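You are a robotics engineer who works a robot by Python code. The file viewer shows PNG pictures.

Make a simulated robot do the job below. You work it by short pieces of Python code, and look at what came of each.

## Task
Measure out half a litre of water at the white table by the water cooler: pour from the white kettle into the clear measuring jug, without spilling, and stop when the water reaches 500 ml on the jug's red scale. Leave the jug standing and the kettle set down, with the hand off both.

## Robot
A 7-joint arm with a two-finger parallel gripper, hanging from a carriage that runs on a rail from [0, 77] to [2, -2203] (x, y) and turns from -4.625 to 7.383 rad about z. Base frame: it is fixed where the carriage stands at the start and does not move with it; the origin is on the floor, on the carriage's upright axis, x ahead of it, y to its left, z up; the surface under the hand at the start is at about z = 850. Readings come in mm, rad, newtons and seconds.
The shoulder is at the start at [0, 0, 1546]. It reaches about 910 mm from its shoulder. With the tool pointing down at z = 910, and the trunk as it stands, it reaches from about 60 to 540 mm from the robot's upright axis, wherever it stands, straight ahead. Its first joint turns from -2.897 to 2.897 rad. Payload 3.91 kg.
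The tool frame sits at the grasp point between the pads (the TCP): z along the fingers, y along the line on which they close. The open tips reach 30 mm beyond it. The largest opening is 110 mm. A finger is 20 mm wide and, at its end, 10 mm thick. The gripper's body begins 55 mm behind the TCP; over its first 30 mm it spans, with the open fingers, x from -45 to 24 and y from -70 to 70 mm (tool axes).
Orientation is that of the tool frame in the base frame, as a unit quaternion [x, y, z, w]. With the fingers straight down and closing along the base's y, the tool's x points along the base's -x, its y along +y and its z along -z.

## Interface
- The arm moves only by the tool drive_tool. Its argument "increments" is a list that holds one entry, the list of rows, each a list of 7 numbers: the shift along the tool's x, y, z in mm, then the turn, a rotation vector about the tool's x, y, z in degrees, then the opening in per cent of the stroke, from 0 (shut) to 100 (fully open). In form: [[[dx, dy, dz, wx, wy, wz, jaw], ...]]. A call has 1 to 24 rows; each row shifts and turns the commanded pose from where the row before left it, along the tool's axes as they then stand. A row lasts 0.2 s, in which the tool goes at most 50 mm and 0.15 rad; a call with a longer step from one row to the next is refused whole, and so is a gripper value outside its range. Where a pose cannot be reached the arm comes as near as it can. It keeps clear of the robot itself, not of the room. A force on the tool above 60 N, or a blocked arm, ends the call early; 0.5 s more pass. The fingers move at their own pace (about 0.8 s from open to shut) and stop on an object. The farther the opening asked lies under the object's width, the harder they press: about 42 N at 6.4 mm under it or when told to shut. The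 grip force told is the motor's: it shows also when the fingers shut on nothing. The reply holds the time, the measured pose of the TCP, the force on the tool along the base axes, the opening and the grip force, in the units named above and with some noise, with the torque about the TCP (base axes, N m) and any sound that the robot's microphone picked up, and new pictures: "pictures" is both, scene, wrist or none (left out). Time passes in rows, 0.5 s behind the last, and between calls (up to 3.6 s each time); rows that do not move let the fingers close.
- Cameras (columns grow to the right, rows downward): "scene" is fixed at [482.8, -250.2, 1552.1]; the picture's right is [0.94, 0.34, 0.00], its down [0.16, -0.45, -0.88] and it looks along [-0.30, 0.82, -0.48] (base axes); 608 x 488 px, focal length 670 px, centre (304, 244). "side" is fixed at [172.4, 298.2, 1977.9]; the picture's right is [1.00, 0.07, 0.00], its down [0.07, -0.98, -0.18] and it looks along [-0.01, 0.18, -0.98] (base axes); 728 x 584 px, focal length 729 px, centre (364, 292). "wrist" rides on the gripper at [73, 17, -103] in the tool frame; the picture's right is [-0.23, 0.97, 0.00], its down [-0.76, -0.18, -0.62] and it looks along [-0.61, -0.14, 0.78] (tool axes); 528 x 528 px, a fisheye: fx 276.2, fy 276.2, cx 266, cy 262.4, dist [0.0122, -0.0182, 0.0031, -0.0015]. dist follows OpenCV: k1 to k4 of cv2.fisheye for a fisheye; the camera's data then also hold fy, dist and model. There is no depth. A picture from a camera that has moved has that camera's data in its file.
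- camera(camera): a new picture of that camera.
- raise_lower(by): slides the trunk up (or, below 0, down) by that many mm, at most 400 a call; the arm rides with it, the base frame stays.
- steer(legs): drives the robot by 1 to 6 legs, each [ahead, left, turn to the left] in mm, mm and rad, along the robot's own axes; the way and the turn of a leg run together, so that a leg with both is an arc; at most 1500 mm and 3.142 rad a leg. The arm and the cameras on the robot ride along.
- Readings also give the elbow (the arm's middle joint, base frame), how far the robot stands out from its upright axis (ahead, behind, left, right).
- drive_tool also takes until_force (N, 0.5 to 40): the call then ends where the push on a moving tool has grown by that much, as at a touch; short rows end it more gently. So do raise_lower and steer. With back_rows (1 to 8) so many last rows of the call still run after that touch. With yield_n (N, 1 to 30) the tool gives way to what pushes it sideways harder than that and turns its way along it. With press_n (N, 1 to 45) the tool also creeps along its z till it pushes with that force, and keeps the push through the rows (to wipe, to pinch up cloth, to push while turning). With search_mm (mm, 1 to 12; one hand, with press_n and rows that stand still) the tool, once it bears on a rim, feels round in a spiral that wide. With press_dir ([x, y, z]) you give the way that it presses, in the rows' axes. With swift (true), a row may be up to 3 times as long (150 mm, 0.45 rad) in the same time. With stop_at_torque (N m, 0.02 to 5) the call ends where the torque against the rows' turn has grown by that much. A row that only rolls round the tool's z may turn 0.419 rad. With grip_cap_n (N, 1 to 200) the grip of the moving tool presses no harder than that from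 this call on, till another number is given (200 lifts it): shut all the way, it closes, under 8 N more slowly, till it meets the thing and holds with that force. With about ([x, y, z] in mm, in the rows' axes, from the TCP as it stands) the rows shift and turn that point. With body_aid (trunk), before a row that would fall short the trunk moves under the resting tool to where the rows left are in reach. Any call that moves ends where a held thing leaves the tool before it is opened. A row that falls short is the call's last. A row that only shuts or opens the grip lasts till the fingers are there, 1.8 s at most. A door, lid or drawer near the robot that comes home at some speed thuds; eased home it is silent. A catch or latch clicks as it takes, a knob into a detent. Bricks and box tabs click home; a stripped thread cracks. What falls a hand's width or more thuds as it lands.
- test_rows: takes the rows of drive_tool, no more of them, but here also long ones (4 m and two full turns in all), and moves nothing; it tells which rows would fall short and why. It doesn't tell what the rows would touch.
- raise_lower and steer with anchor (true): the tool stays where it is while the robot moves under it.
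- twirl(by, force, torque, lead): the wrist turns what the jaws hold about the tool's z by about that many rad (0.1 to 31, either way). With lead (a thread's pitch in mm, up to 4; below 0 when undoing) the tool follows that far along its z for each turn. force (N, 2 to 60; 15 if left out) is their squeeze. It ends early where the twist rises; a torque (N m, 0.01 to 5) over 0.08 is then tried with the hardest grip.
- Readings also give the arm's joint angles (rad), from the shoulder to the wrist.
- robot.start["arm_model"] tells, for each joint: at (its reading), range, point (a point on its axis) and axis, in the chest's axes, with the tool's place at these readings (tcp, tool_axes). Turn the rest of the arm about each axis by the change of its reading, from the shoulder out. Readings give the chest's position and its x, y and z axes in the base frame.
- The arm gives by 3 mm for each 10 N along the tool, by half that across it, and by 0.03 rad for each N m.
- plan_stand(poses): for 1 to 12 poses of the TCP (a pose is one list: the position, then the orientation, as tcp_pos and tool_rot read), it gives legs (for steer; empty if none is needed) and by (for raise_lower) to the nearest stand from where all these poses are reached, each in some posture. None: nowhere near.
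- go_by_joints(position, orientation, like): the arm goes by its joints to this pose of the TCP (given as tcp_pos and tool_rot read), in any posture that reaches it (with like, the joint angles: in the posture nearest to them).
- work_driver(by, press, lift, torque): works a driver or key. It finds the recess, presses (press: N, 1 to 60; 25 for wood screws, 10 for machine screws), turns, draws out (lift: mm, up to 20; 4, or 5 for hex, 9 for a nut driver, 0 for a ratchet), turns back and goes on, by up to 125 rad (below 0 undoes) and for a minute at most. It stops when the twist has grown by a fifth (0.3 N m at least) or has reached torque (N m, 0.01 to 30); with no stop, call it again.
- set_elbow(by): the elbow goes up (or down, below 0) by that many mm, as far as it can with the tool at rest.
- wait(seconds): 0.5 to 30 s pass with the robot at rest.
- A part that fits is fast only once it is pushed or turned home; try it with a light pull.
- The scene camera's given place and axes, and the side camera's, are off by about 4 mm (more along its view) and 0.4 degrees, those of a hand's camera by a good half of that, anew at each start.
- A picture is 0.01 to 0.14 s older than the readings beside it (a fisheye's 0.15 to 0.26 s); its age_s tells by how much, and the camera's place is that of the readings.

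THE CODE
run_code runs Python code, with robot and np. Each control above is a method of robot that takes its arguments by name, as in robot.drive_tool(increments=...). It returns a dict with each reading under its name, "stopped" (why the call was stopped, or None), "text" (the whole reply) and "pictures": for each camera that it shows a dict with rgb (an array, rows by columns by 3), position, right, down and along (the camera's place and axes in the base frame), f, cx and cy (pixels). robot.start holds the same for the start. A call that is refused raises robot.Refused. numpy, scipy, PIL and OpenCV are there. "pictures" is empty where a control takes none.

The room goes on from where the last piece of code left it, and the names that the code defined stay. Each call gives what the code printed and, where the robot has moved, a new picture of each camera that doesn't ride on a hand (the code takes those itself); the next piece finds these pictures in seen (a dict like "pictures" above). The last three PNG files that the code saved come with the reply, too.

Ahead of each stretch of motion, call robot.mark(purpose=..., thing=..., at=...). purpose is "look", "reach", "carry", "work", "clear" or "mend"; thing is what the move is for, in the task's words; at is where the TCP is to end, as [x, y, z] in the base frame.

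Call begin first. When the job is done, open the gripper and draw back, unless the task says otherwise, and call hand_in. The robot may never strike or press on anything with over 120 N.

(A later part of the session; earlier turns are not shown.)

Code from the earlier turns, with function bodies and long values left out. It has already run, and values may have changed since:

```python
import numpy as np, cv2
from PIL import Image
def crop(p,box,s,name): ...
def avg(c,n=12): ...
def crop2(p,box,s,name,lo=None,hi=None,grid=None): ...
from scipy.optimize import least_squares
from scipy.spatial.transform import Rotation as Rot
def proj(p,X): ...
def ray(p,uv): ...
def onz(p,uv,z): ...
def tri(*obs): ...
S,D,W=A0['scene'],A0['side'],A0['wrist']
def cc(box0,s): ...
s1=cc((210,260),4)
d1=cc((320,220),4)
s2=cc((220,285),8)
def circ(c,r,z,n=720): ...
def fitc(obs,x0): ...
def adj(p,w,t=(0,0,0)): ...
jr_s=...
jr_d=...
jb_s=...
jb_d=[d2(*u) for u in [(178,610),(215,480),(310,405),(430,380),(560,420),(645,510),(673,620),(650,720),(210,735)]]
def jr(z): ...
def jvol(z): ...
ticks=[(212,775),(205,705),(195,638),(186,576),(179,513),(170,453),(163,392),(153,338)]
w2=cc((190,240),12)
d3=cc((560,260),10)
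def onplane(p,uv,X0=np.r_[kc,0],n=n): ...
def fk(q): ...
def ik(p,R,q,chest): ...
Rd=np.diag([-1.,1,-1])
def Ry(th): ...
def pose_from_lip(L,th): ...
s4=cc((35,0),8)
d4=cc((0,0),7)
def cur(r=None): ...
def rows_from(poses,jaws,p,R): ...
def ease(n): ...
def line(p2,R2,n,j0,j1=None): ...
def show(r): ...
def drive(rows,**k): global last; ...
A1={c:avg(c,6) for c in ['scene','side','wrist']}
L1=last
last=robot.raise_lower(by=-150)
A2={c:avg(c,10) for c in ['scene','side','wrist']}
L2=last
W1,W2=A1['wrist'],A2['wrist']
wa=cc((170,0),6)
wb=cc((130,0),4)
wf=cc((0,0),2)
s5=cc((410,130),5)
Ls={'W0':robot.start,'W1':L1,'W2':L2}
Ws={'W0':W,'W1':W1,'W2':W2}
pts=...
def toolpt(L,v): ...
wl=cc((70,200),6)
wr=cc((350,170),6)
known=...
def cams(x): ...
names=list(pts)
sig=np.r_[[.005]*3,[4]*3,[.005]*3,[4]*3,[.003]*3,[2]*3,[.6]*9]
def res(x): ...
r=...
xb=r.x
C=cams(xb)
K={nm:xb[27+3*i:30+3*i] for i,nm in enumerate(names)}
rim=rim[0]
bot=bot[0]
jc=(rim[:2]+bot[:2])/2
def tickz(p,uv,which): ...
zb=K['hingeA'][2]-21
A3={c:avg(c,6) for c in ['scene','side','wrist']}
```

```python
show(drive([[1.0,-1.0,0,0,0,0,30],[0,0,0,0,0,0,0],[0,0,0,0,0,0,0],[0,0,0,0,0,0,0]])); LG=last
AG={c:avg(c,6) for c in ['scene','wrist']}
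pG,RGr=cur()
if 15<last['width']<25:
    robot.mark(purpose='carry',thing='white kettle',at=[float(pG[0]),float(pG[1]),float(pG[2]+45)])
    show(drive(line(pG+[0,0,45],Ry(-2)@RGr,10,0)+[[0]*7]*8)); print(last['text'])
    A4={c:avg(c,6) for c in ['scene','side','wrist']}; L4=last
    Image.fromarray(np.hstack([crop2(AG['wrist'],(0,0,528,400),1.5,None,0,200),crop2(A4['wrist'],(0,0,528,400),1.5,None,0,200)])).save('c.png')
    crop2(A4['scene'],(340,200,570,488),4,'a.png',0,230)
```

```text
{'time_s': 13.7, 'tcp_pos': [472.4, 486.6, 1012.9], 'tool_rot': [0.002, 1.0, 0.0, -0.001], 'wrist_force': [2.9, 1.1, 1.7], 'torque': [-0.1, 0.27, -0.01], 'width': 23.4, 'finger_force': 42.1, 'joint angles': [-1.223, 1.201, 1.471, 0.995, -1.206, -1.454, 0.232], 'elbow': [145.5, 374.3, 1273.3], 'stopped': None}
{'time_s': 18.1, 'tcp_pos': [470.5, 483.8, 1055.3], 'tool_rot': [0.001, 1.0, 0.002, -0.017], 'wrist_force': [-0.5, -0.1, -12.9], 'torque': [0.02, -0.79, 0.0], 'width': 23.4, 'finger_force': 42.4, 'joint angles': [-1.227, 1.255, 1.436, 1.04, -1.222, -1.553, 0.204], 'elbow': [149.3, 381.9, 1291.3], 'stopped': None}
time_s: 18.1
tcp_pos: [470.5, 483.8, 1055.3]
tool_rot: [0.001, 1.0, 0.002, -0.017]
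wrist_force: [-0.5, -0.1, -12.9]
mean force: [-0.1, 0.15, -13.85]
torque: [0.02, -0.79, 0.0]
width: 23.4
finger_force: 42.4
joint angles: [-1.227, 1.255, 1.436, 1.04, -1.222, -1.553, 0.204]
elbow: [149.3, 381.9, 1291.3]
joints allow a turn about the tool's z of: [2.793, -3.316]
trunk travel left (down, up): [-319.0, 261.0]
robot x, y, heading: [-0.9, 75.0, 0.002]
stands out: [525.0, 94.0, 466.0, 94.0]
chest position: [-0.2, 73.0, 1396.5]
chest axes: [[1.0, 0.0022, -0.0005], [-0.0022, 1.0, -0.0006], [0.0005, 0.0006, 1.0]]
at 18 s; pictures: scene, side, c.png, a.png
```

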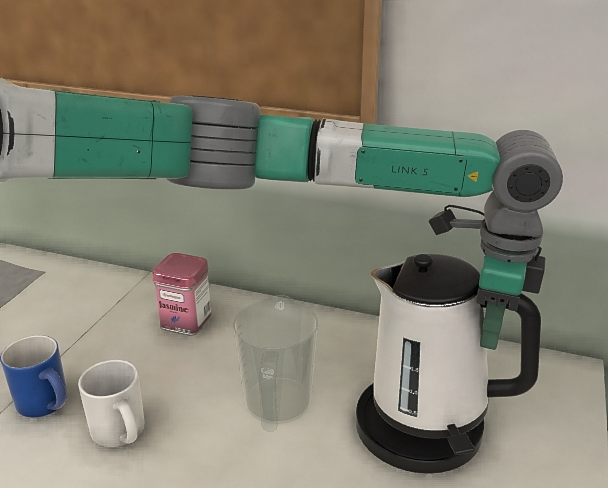

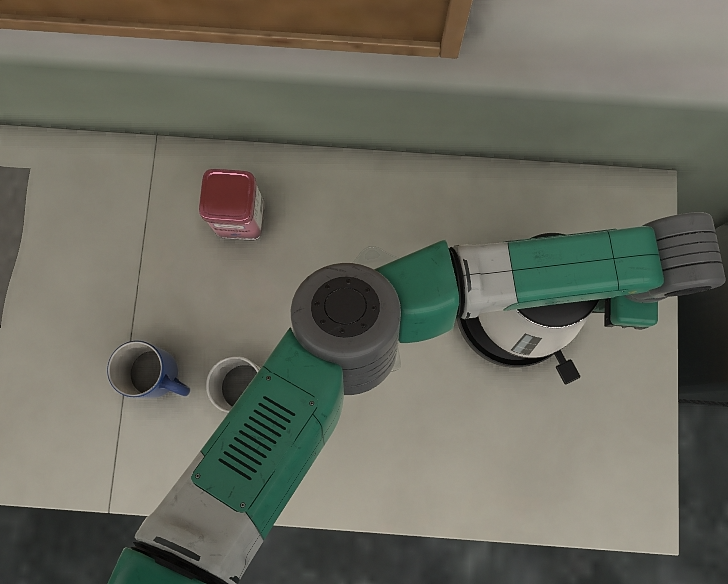

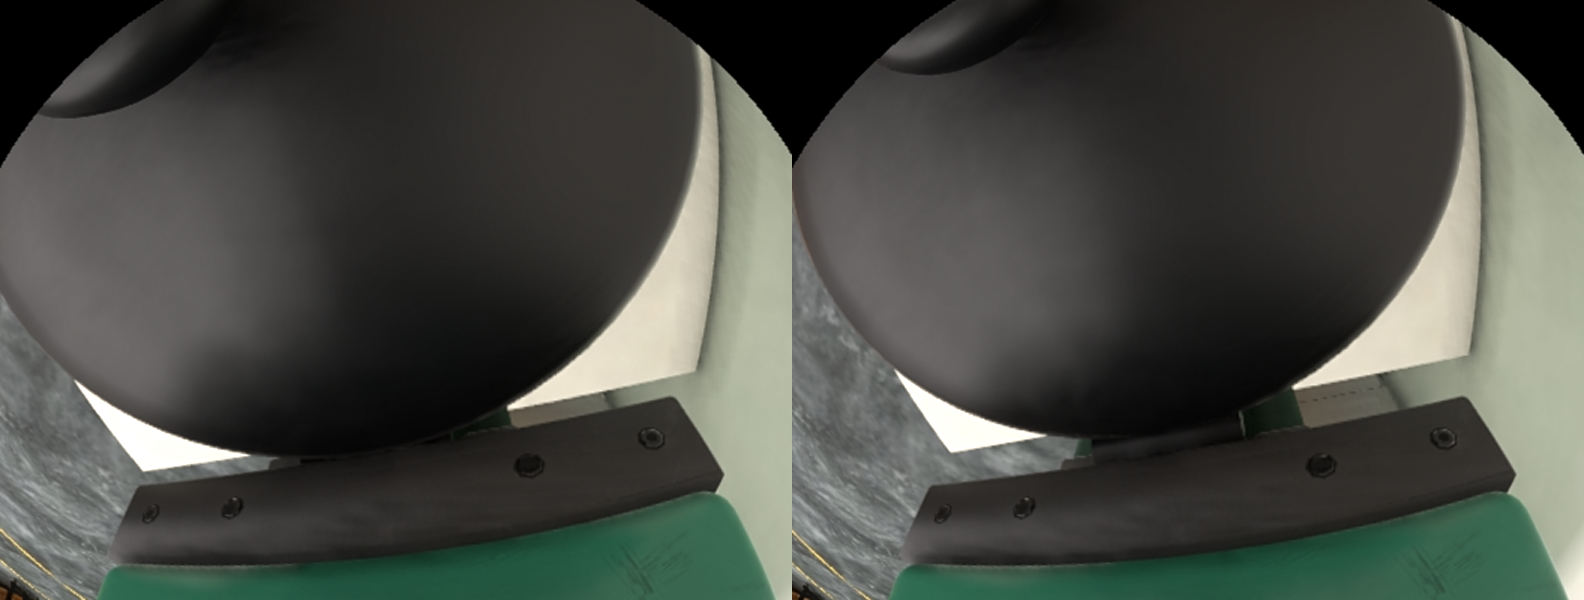

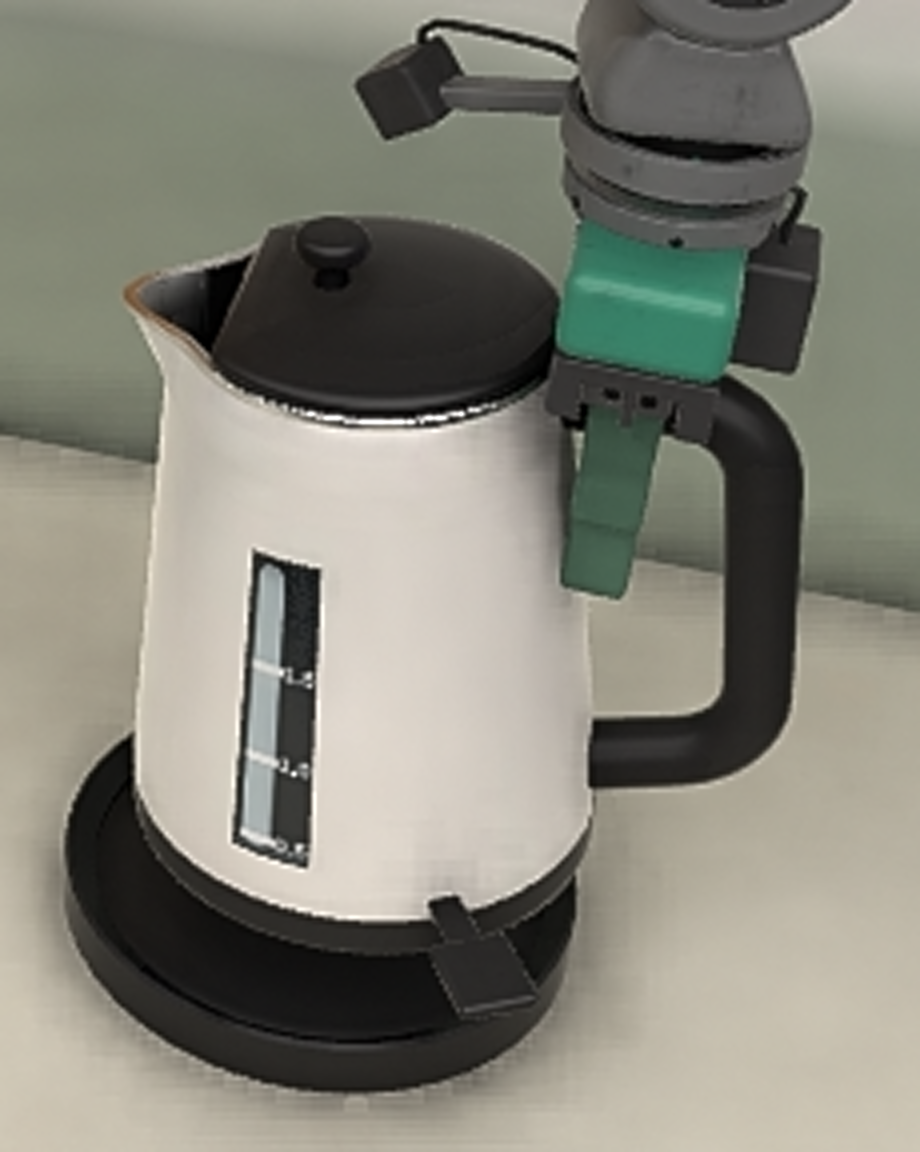

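```python
SC=C['S']; kc=np.array([391.3,485.7]); s6=cc((340,200),4)
def kr(z): return np.interp(z,[865,889,920,945,965,995,1025,1059],[78,78,76.3,73.5,71.2,68,63,58.3])
def onbody(uv):
    d=ray(SC,uv); ts=np.arange(700,1100,.05); X=SC['position']+ts[:,None]*d
    e=np.hypot(*(X[:,:2]-kc).T)-kr(X[:,2])-.5; return X[np.where(np.diff(np.sign(e)))[0][0]]
def onray(uv,X): d=ray(SC,uv); return SC['position']+d*((X-SC['position'])@d)
F={k:onray(pts[k][1]['S'],K[k]) for k in ['spout','knob','sw1','sw2','cutA','cutB']}
for i,u in enumerate([(759,400),(824,422),(716,677),(792,706)]): F['g%d'%i]=onbody(s1(*u))
print('gauge',[onbody(s1(*u)).round(1) for u in [(765,513),(752,599),(742,674)]])
PIV=np.array([472,486,1044.5])
def kfit(obs):
    def f(x):
        R=Rot.from_rotvec(x[:3]).as_matrix()
        return np.r_[np.concatenate([proj(SC,PIV+x[3:]+R@(F[k]-PIV))[0]-u for k,u in obs.items()])/.5,(PIV+x[3:]-toolpt(last,RGr.T@(PIV-pG)))/2]
    r=least_squares(f,np.zeros(6)); return r
r=kfit({'spout':s6(124,296),'knob':s6(334,240),'sw1':s6(463,1015),'sw2':s6(538,1005),'cutA':s6(272,229),'cutB':s6(213,362),'g0':s6(254,550),'g1':s6(322,570),'g2':s6(233,840),'g3':s6(309,867)})
print(np.degrees(r.x[:3]).round(1),r.x[3:].round(1),r.fun.round(1))
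Rk=Rot.from_rotvec(r.x[:3]).as_matrix(); p,R=cur()
lipw=PIV+r.x[3:]+Rk@(K['spout']-PIV); lipT=R.T@(lipw-p); print(lipw,lipT,RGr.T@(K['spout']-pG))
# kettle volume model
g=np.mgrid[-85:85:2.,-80:80:2.,870:1059:2.].reshape(3,-1).T+1
for zb_ in (873,880):
    ins=g[(np.hypot(g[:,0],g[:,1])<kr(g[:,2])-2.5)&(g[:,2]>zb_)]
    print(zb_,len(ins)*8/1000,[round(np.sort(ins[:,2])[int(v*1000/8)]) for v in (500,1000,1500)])
    print([(t,round((((ins-[-78,0,1058])@Ry(t).T)[:,2]<0).sum()*8/1000)) for t in range(40,101,5)])
```

```text
gauge [array([373.1, 417. , 970.9]), array([371.8, 413.4, 937.1]), array([371. , 410.8, 906.2])]
[ 0.7 -3.8 -0.5] [ 0.8 -2.9 43.7] [ 1.9 -0.1  0.1 -0.5 -0.1 -1.  -0.7 -1.4 -0.6 -0.5 -0.3 -0.3  0.1  1.3
 -0.5  0.3 -0.5  1.7  0.5  0.7  0.8  0.   0.6]
[ 311.50577588  484.42785193 1091.09810012] [160.12016805   0.44107577 -30.3710176 ] [161.21814311  -1.12326832 -44.79106273]
873 2698.816 [903, 931, 963]
[(40, 1880), (45, 1689), (50, 1449), (55, 1170), (60, 904), (65, 663), (70, 451), (75, 272), (80, 130), (85, 32), (90, 0), (95, 0), (100, 0)]
880 2591.584 [909, 937, 971]
[(40, 1773), (45, 1582), (50, 1342), (55, 1076), (60, 827), (65, 603), (70, 409), (75, 244), (80, 115), (85, 28), (90, 0), (95, 0), (100, 0)]
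at 18 s; pictures: none, as the robot has not moved
```

```python
Rkt=R.T@Rk   # kettle orientation in tool
L0=K['spout'].copy()
body=np.vstack([circ(kc,kr(z),z,90) for z in np.arange(864,1060,4)]+[np.array([[311.3+(1058-z)*0.75,486,z] for z in np.arange(1036,1059,2)])])
jrim=circ(jc,60.5,994,120)
from scipy.spatial import cKDTree
def clear(L,th):
    B=np.array(L)+(body-L0)@Ry(th).T
    dj=cKDTree(B).query(jrim)[0].min(); over=np.hypot(*(B[:,:2]-kc).T)<95
    return round(dj,1),round(B[over,2].min()-874,1),round(B[:,2].min()-848,1)
def toolpose(L,th):
    Rt=Ry(th-5.8)@Rd; return np.array(L)-Rt@lipT,Rt
LP=np.array([203,466.5,1036.])
path=[]
for s in ease(20):
    L=lipw+(LP-lipw)*np.array([s,s,s**2.2]); th=3.8+(48-3.8)*s; path.append((L,th))
for L,th in path[::2]+path[-1:]: print(L.round(),round(th,1),clear(L,th))
for z,th in [(1026,55),(1022,58),(1020,60),(1018,65),(1016,70),(1016,78)]: print(z,th,clear([203,466.5,z],th),clear([190,466.5,z+7],th-6))
p,R=cur()
print(robot.test_rows(increments=[rows_from([toolpose(*a) for a in path]+[toolpose([203,466.5,1020],t) for t in (60,70,80,90)],[0]*24,p,R)])['text'])
```

```text
[ 311.  484. 1091.] 4.1 (np.float64(85.8), np.float64(23.7), np.float64(49.7))
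[ 305.  483. 1091.] 6.5 (np.float64(84.0), np.float64(24.4), np.float64(50.4))
[ 295.  482. 1090.] 10.7 (np.float64(80.5), np.float64(25.9), np.float64(51.9))
[ 281.  479. 1088.] 16.3 (np.float64(75.1), np.float64(28.0), np.float64(54.0))
[ 265.  477. 1083.] 22.6 (np.float64(67.6), np.float64(30.4), np.float64(56.4))
[ 249.  474. 1075.] 29.2 (np.float64(58.2), np.float64(32.5), np.float64(58.5))
[ 234.  472. 1064.] 35.5 (np.float64(47.1), np.float64(33.8), np.float64(59.8))
[ 220.  469. 1053.] 41.1 (np.float64(35.6), np.float64(34.3), np.float64(60.3))
[ 210.  468. 1043.] 45.3 (np.float64(25.8), np.float64(34.1), np.float64(60.1))
[ 204.  467. 1037.] 47.7 (np.float64(19.8), np.float64(33.8), np.float64(59.8))
[ 203.  466. 1036.] 48.0 (np.float64(18.9), np.float64(33.7), np.float64(59.7))
1026 55 (np.float64(18.7), np.float64(42.4), np.float64(68.4)) (np.float64(8.2), np.float64(33.3), np.float64(59.3))
1022 58 (np.float64(18.2), np.float64(47.0), np.float64(73.0)) (np.float64(8.6), np.float64(37.2), np.float64(63.2))
1020 60 (np.float64(18.4), np.float64(50.8), np.float64(76.8)) (np.float64(9.2), np.float64(40.6), np.float64(66.6))
1018 65 (np.float64(20.8), np.float64(63.9), np.float64(89.9)) (np.float64(12.9), np.float64(52.9), np.float64(78.9))
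1016 70 (np.float64(22.9), np.float64(77.6), np.float64(103.6)) (np.float64(16.5), np.float64(65.8), np.float64(91.8))
1016 78 (np.float64(28.9), np.float64(103.7), np.float64(129.7)) (np.float64(24.6), np.float64(91.0), np.float64(117.0))
every row is in reach
at 18 s; pictures: scene, side
```

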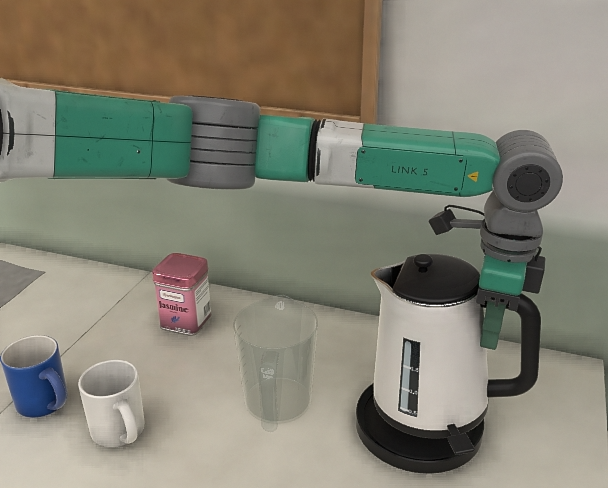

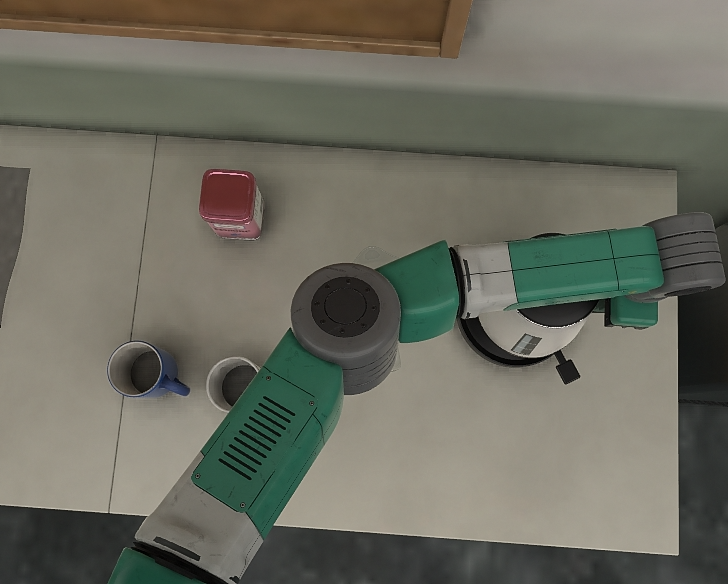

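```python
p,R=cur()
robot.mark(purpose='carry',thing='white kettle',at=[float(v) for v in toolpose(*path[-1])[0]])
show(drive(rows_from([toolpose(*a) for a in path],[0]*20,p,R)))
Wb=[]
for i in range(2):
    last=robot.wait(seconds=1.5); print(last['time_s'],last['mean force'],last['torque']); Wb.append(last['mean force'][2])
def state():
    p,R=cur(); z=R[:,2]; return (p+R@lipT).round(1), round(np.degrees(np.arctan2(z[0],-z[2]))+5.8,2)
print(state())
A5={c:avg(c,6) for c in ['scene','side','wrist']}; L5=last
Image.fromarray(np.hstack([crop2(A4['wrist'],(0,0,528,400),1.5,None,0,200),crop2(A5['wrist'],(0,0,528,400),1.5,None,0,200)])).save('c.png')
a=crop2(A5['scene'],(210,180,520,470),4,None,0,230).copy()
u=(proj(SC,state()[0])[0]-[210,180]+.5)*4; cv2.circle(a,tuple(int(v) for v in u),4,(255,0,0),1); Image.fromarray(a).save('a.png')
```

```text
{'time_s': 22.7, 'tcp_pos': [341.0, 467.0, 1122.7], 'tool_rot': [0.002, 0.933, -0.002, 0.36], 'wrist_force': [0.5, -0.2, -14.4], 'torque': [0.0, -0.04, -0.01], 'width': 23.4, 'finger_force': 42.0, 'joint angles': [-2.07, 0.913, 1.422, 1.927, -1.192, -1.194, 0.307], 'elbow': [-104.2, 342.4, 1184.5], 'stopped': None}
24.2 [0.08, -0.15, -13.48] [0.0, -0.01, -0.01]
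25.7 [0.02, 0.07, -13.66] [0.02, -0.04, -0.01]
(array([ 202. ,  468. , 1037.6]), np.float64(48.0))
at 26 s; pictures: scene, side, c.png, a.png
```

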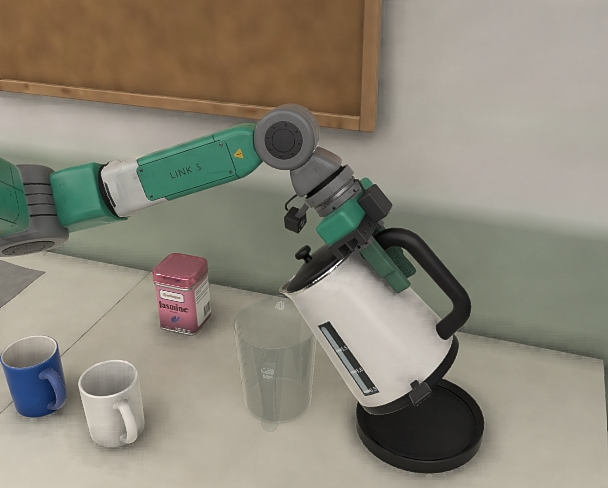

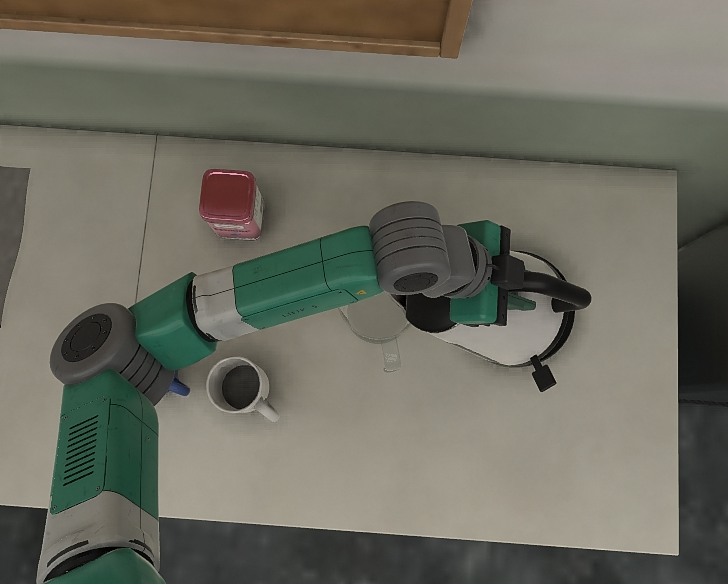

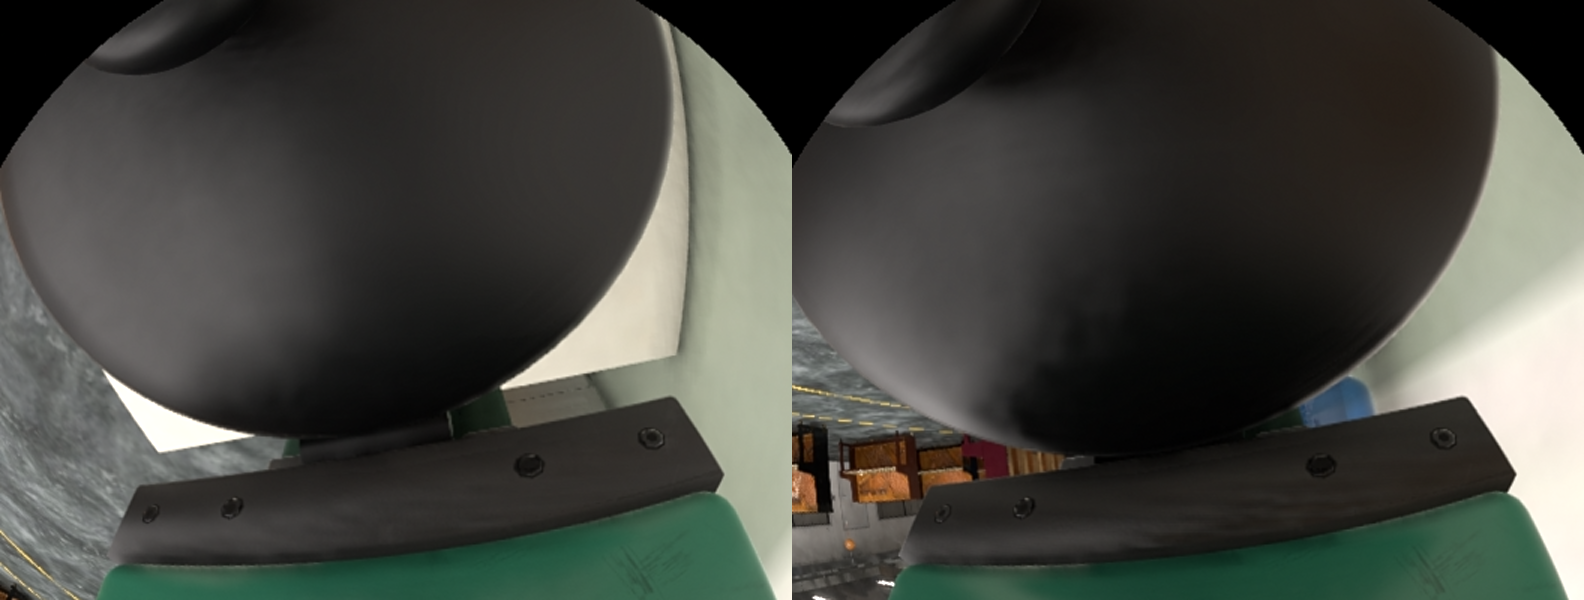

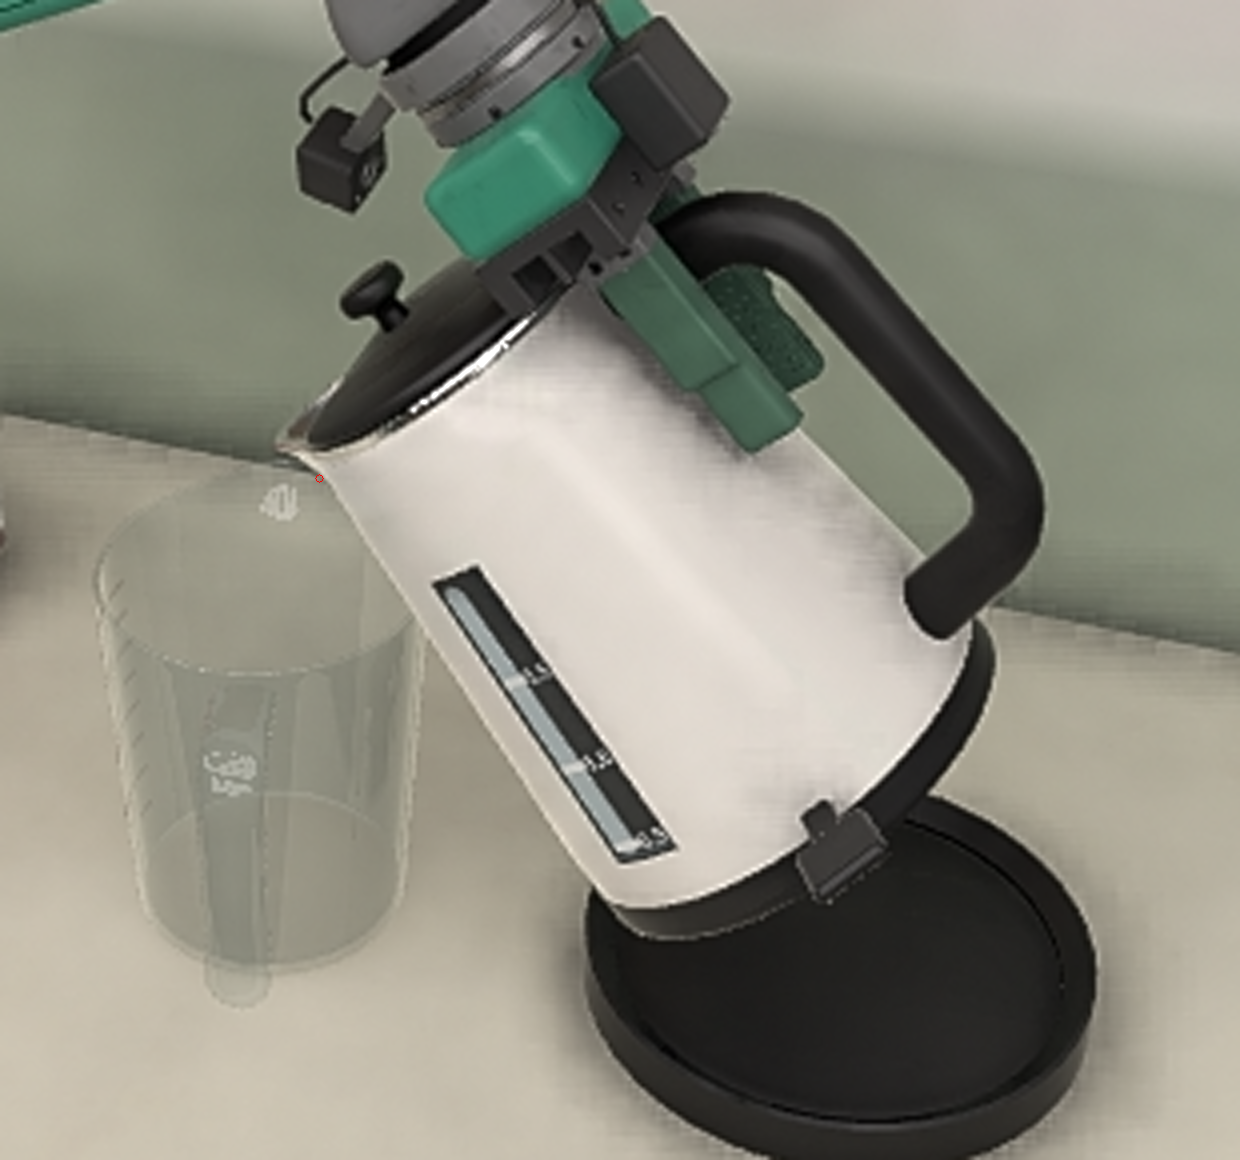

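```python
s7=cc((210,180),4)
r=kfit({'spout':s7(275,443),'knob':s7(372,291),'sw1':s7(826,899),'sw2':s7(884,850),'g0':s7(432,582),'g1':s7(477,565),'g2':s7(619,864),'g3':s7(678,851)})
print(np.degrees(r.x[:3]).round(1),r.x[3:].round(1),r.fun.round(1))
Rk=Rot.from_rotvec(r.x[:3]).as_matrix(); p,R=cur()
lipw=PIV+r.x[3:]+Rk@(K['spout']-PIV); lipT_fwd=lipT.copy(); lipT2=R.T@(lipw-p); print(lipw,lipT2)
print(clear(lipw,41.5))
d=A5['scene']['f32']-S['f32']
crop2({'f32':d},(210,280,350,450),6,'b.png',-20,20)
Image.fromarray(np.vstack([crop2(a['wrist'],(160,250,380,330),6,None,0,70) for a in (AG,A4,A5)])).save('c.png')
```

```text
[  0.1 -39.6   1.6] [-150.7  -18.1   99.7] [ 1.4 -0.8 -1.8 -2.2 -2.3 -1.3  2.2  0.1 -0.2  2.2  0.7  0.8 -0.4  2.
  0.2 -1.   0.9  0.7 -0.8]
[ 188.88455586  463.83457198 1052.17582816] [160.05376078  -3.79041642 -49.91205762]
(np.float64(10.1), np.float64(34.2), np.float64(60.2))
at 26 s; pictures: b.png, c.png
```

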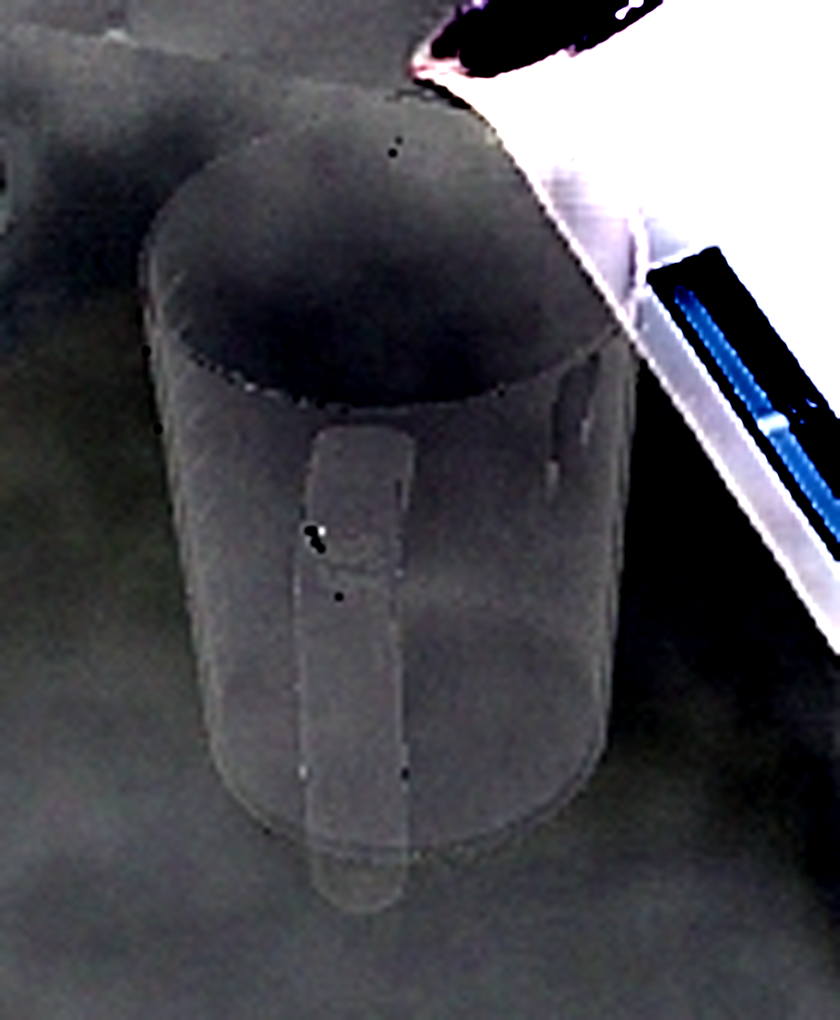

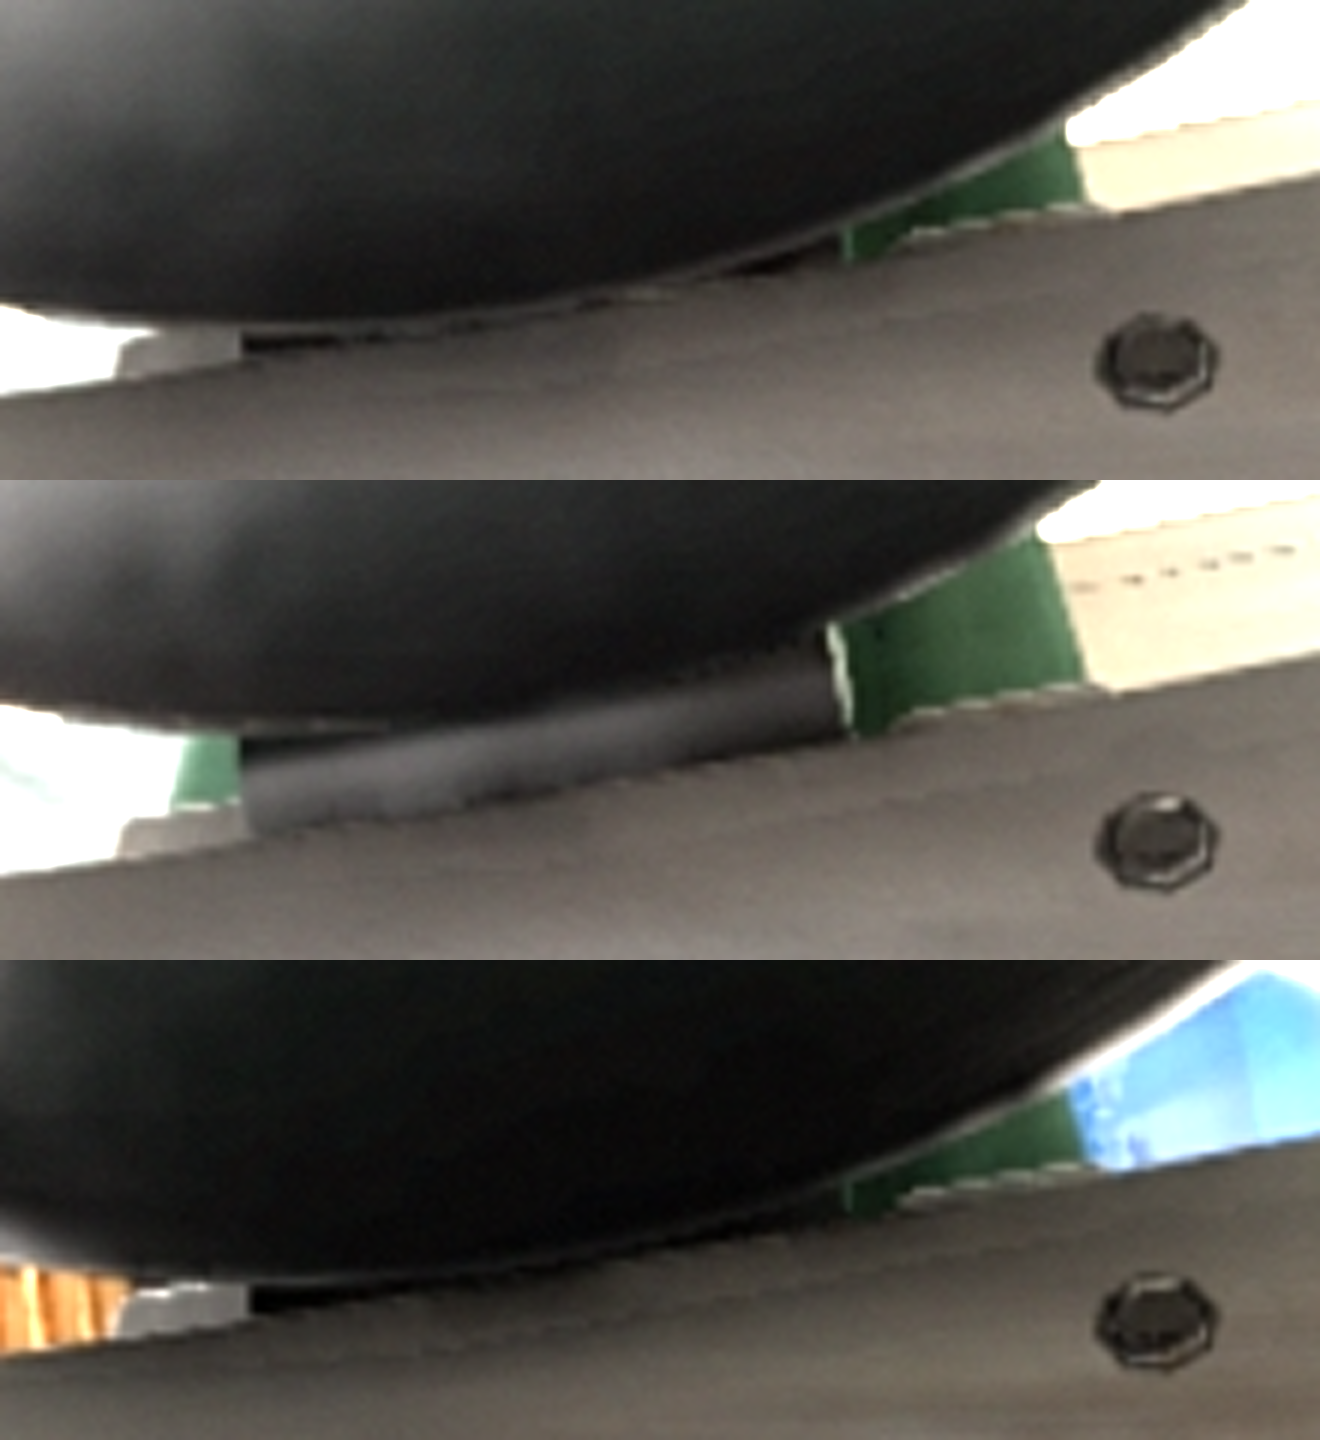

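```python
lipT=np.array([160.5,-2.5,-48.]); OFF=-1.3
def toolpose(L,th):
    Rt=Ry(th-OFF)@Rd; return np.array(L)-Rt@lipT,Rt
def state():
    p,R=cur(); z=R[:,2]; return (p+R@lipT).round(1), round(np.degrees(np.arctan2(z[0],-z[2]))+OFF,2)
def knobrow(p):
    a=cv2.GaussianBlur((p['f32'] if 'f32' in p else p['rgb'].astype(np.float32)).mean(2),(0,0),1)[20:160,38:52].mean(1)
    d=np.diff(a); i=d.argmax(); return round(20+i+.5*(d[i-1]-d[i+1])/(d[i-1]-2*d[i]+d[i+1]),1)
print([knobrow(a['wrist']) for a in (AG,A4,A5)])
def tilt_to(L,th,n,lin=False):
    L1_,t1=state(); p,R=cur(); ss=np.arange(1,n+1)/n if lin else ease(n)
    return drive(rows_from([toolpose(L1_+(np.array(L)-L1_)*s,t1+(th-t1)*s) for s in ss],[0]*n,p,R),pictures='both')
robot.mark(purpose='work',thing='white kettle',at=[float(v) for v in toolpose([203,466.5,1020],72)[0]])
LOG=[]
def log():
    LOG.append(last); print(last['time_s'],state(),last['wrist_force'],last.get('mean force'),last['torque'],knobrow(last['pictures']['wrist']),last['stopped'],[l for l in last['text'].split('\n') if 'sound' in l or 'heard' in l])
tilt_to([203,466.5,1034],53,10); log()
tilt_to([203,466.5,1030],56,5,True); log()
Image.fromarray(np.hstack([crop2(l['pictures']['scene'],(215,260,365,450),5,None,40,220) for l in LOG[-2:]])).save('a.png')
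```

```text
[np.float64(77.8), np.float64(50.7), np.float64(51.0)]
28.8 (array([ 204.5,  466.9, 1033.7]), np.float64(52.96)) [-0.2, -0.6, -13.6] None [-0.01, 0.16, 0.01] 56.1 None []
30.1 (array([ 201.4,  465.6, 1031.3]), np.float64(55.67)) [-0.1, -0.1, -13.2] None [0.0, 0.24, 0.0] 56.3 None []
at 30 s; pictures: scene, side, a.png
```

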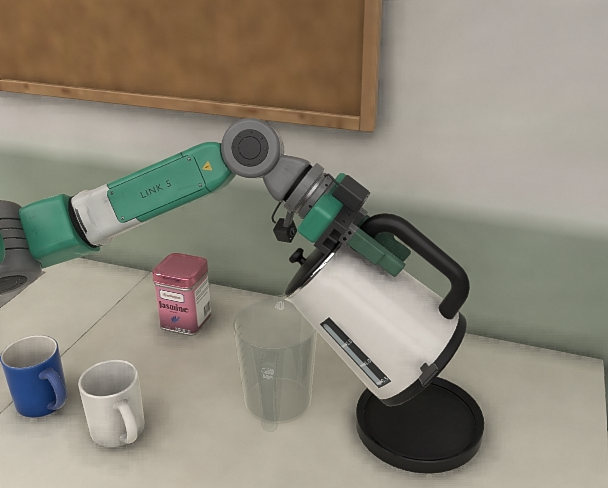

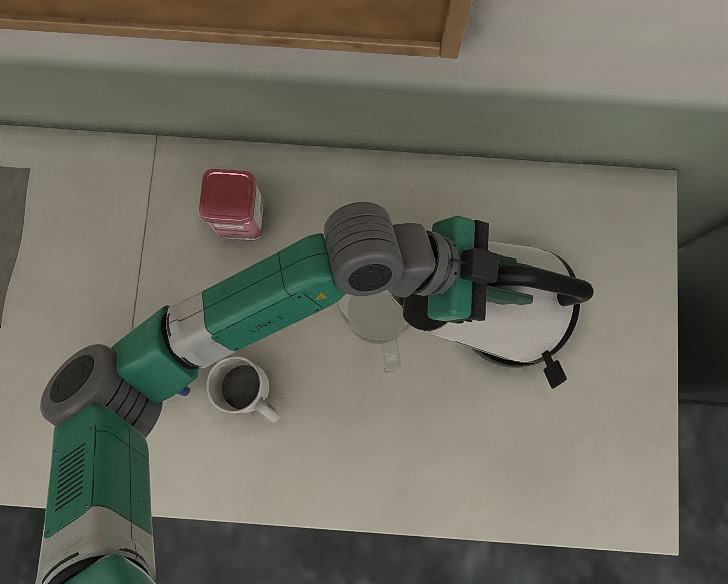

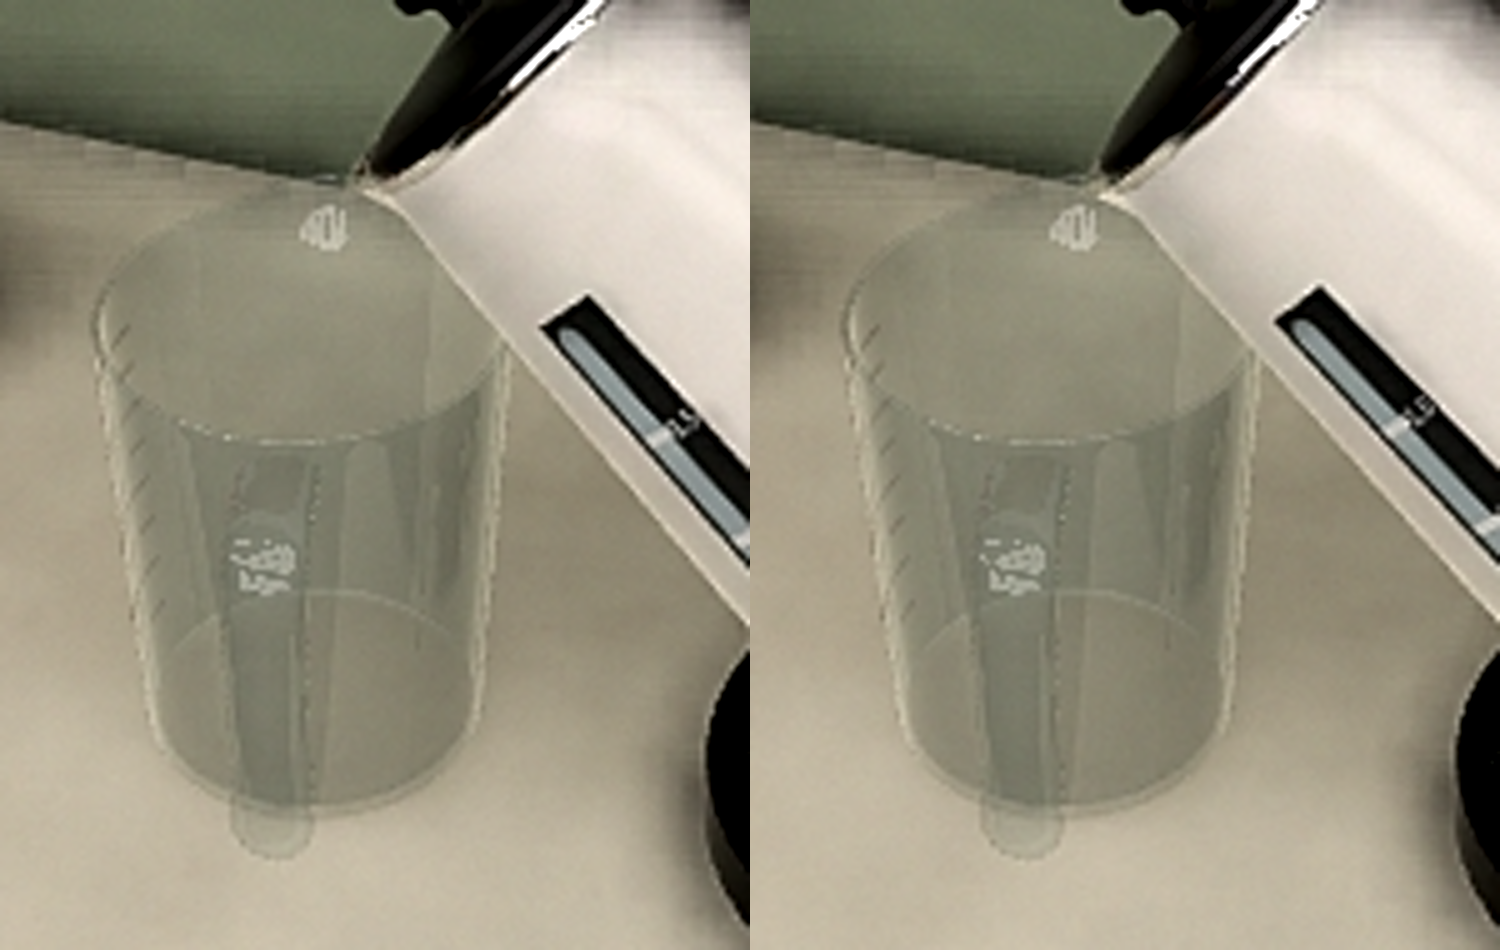

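```python
def knobrow(p):
    a=cv2.GaussianBlur((p['f32'] if 'f32' in p else p['rgb'].astype(np.float32)).mean(2),(0,0),1)[70:160,38:52].mean(1)
    d=np.diff(a); i=d[1:-1].argmax()+1; return round(float(70+i+.5*(d[i-1]-d[i+1])/(d[i-1]-2*d[i]+d[i+1])),1)
print([knobrow(a['wrist']) for a in (AG,A5)],[knobrow(l['pictures']['wrist']) for l in LOG])
REF=avg('scene',6)
def change(p):
    a=cv2.GaussianBlur(p['rgb'].astype(np.float32)-REF['f32'],(0,0),1); a=a-np.median(a[350:440,200:232],axis=(0,1))
    return round(float(np.percentile(np.abs(a[355:420,248:306]).max(2),97)),1)
def lipz(th): return float(np.interp(th,[56,60,65,70,80],[1030,1026,1022,1019,1016]))
def step(dth,n,still=0):
    L,th=state(); p,R=cur(); dz=lipz(th+dth)-lipz(th)
    row=[float(v) for v in R.T@np.array([0,0,dz/n])]+[0,-dth/n,0,0]
    drive([row]*n+[[0]*7]*still,about=[float(v) for v in lipT],pictures='both'); log()
k0=knobrow(LOG[-1]['pictures']['wrist'])
if k0<100:
  for i in range(5):
    step(2,4); c=change(last['pictures']['scene']); print('  change',c,last['elbow'])
    if c>6 or last['stopped'] or knobrow(last['pictures']['wrist'])>k0+12 or last['wrist_force'][2]>-12.3: break
Image.fromarray(np.hstack([crop2(l['pictures']['scene'],(215,260,365,450),5,None,40,220) for l in LOG[-2:]])).save('a.png')
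crop2(last['pictures']['wrist'],(0,0,528,400),1.5,'c.png',0,200)
```

```text
[77.8, 69.1] [88.1, 116.9]
at 30 s; pictures: a.png, c.png
```

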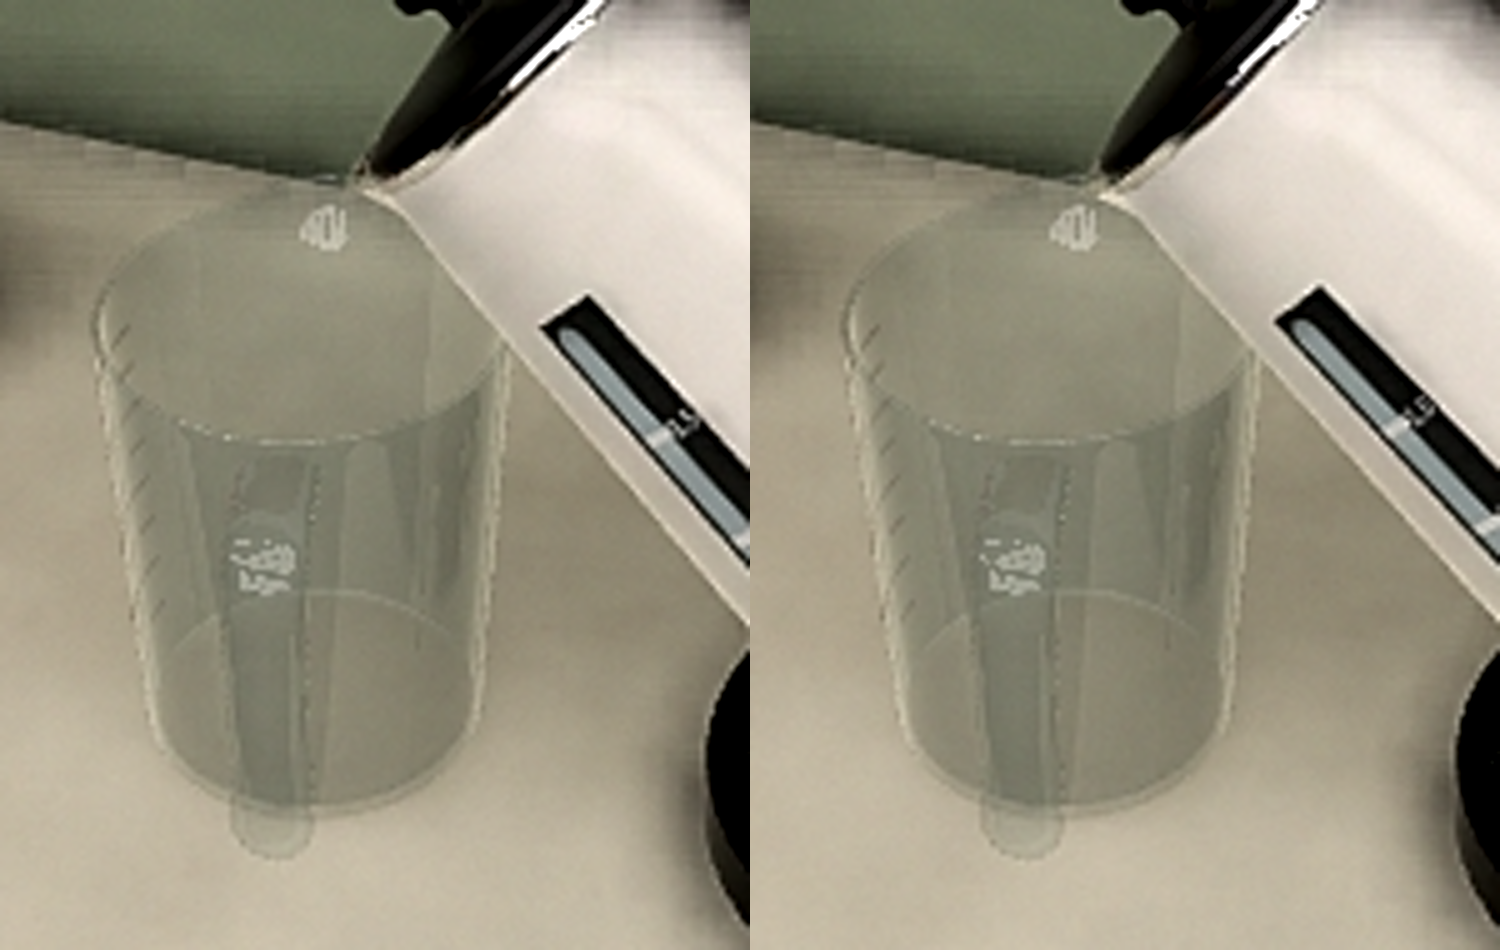

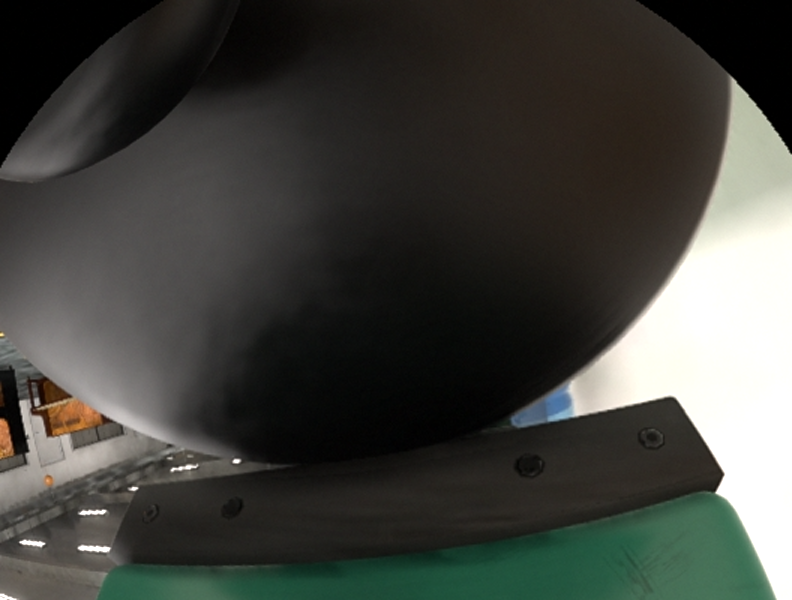

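```python
A6={c:avg(c,8) for c in ['scene','side','wrist']}; L6=last
Image.fromarray(np.vstack([np.hstack([crop2(a,(0,0,528,340),1.5,None,0,160) for a in b]) for b in ((A5['wrist'],LOG[0]['pictures']['wrist']),(LOG[1]['pictures']['wrist'],A6['wrist']))])).save('c.png')
a=crop2(A6['scene'],(210,160,500,440),4,None,0,230).copy()
u=(proj(SC,state()[0])[0]-[210,160]+.5)*4; cv2.circle(a,tuple(int(v) for v in u),4,(255,0,0),1); Image.fromarray(a).save('a.png')
crop2(A6['side'],(320,200,610,400),4,'b.png',0,200)
```

```text
at 30 s; pictures: c.png, a.png, b.png
```

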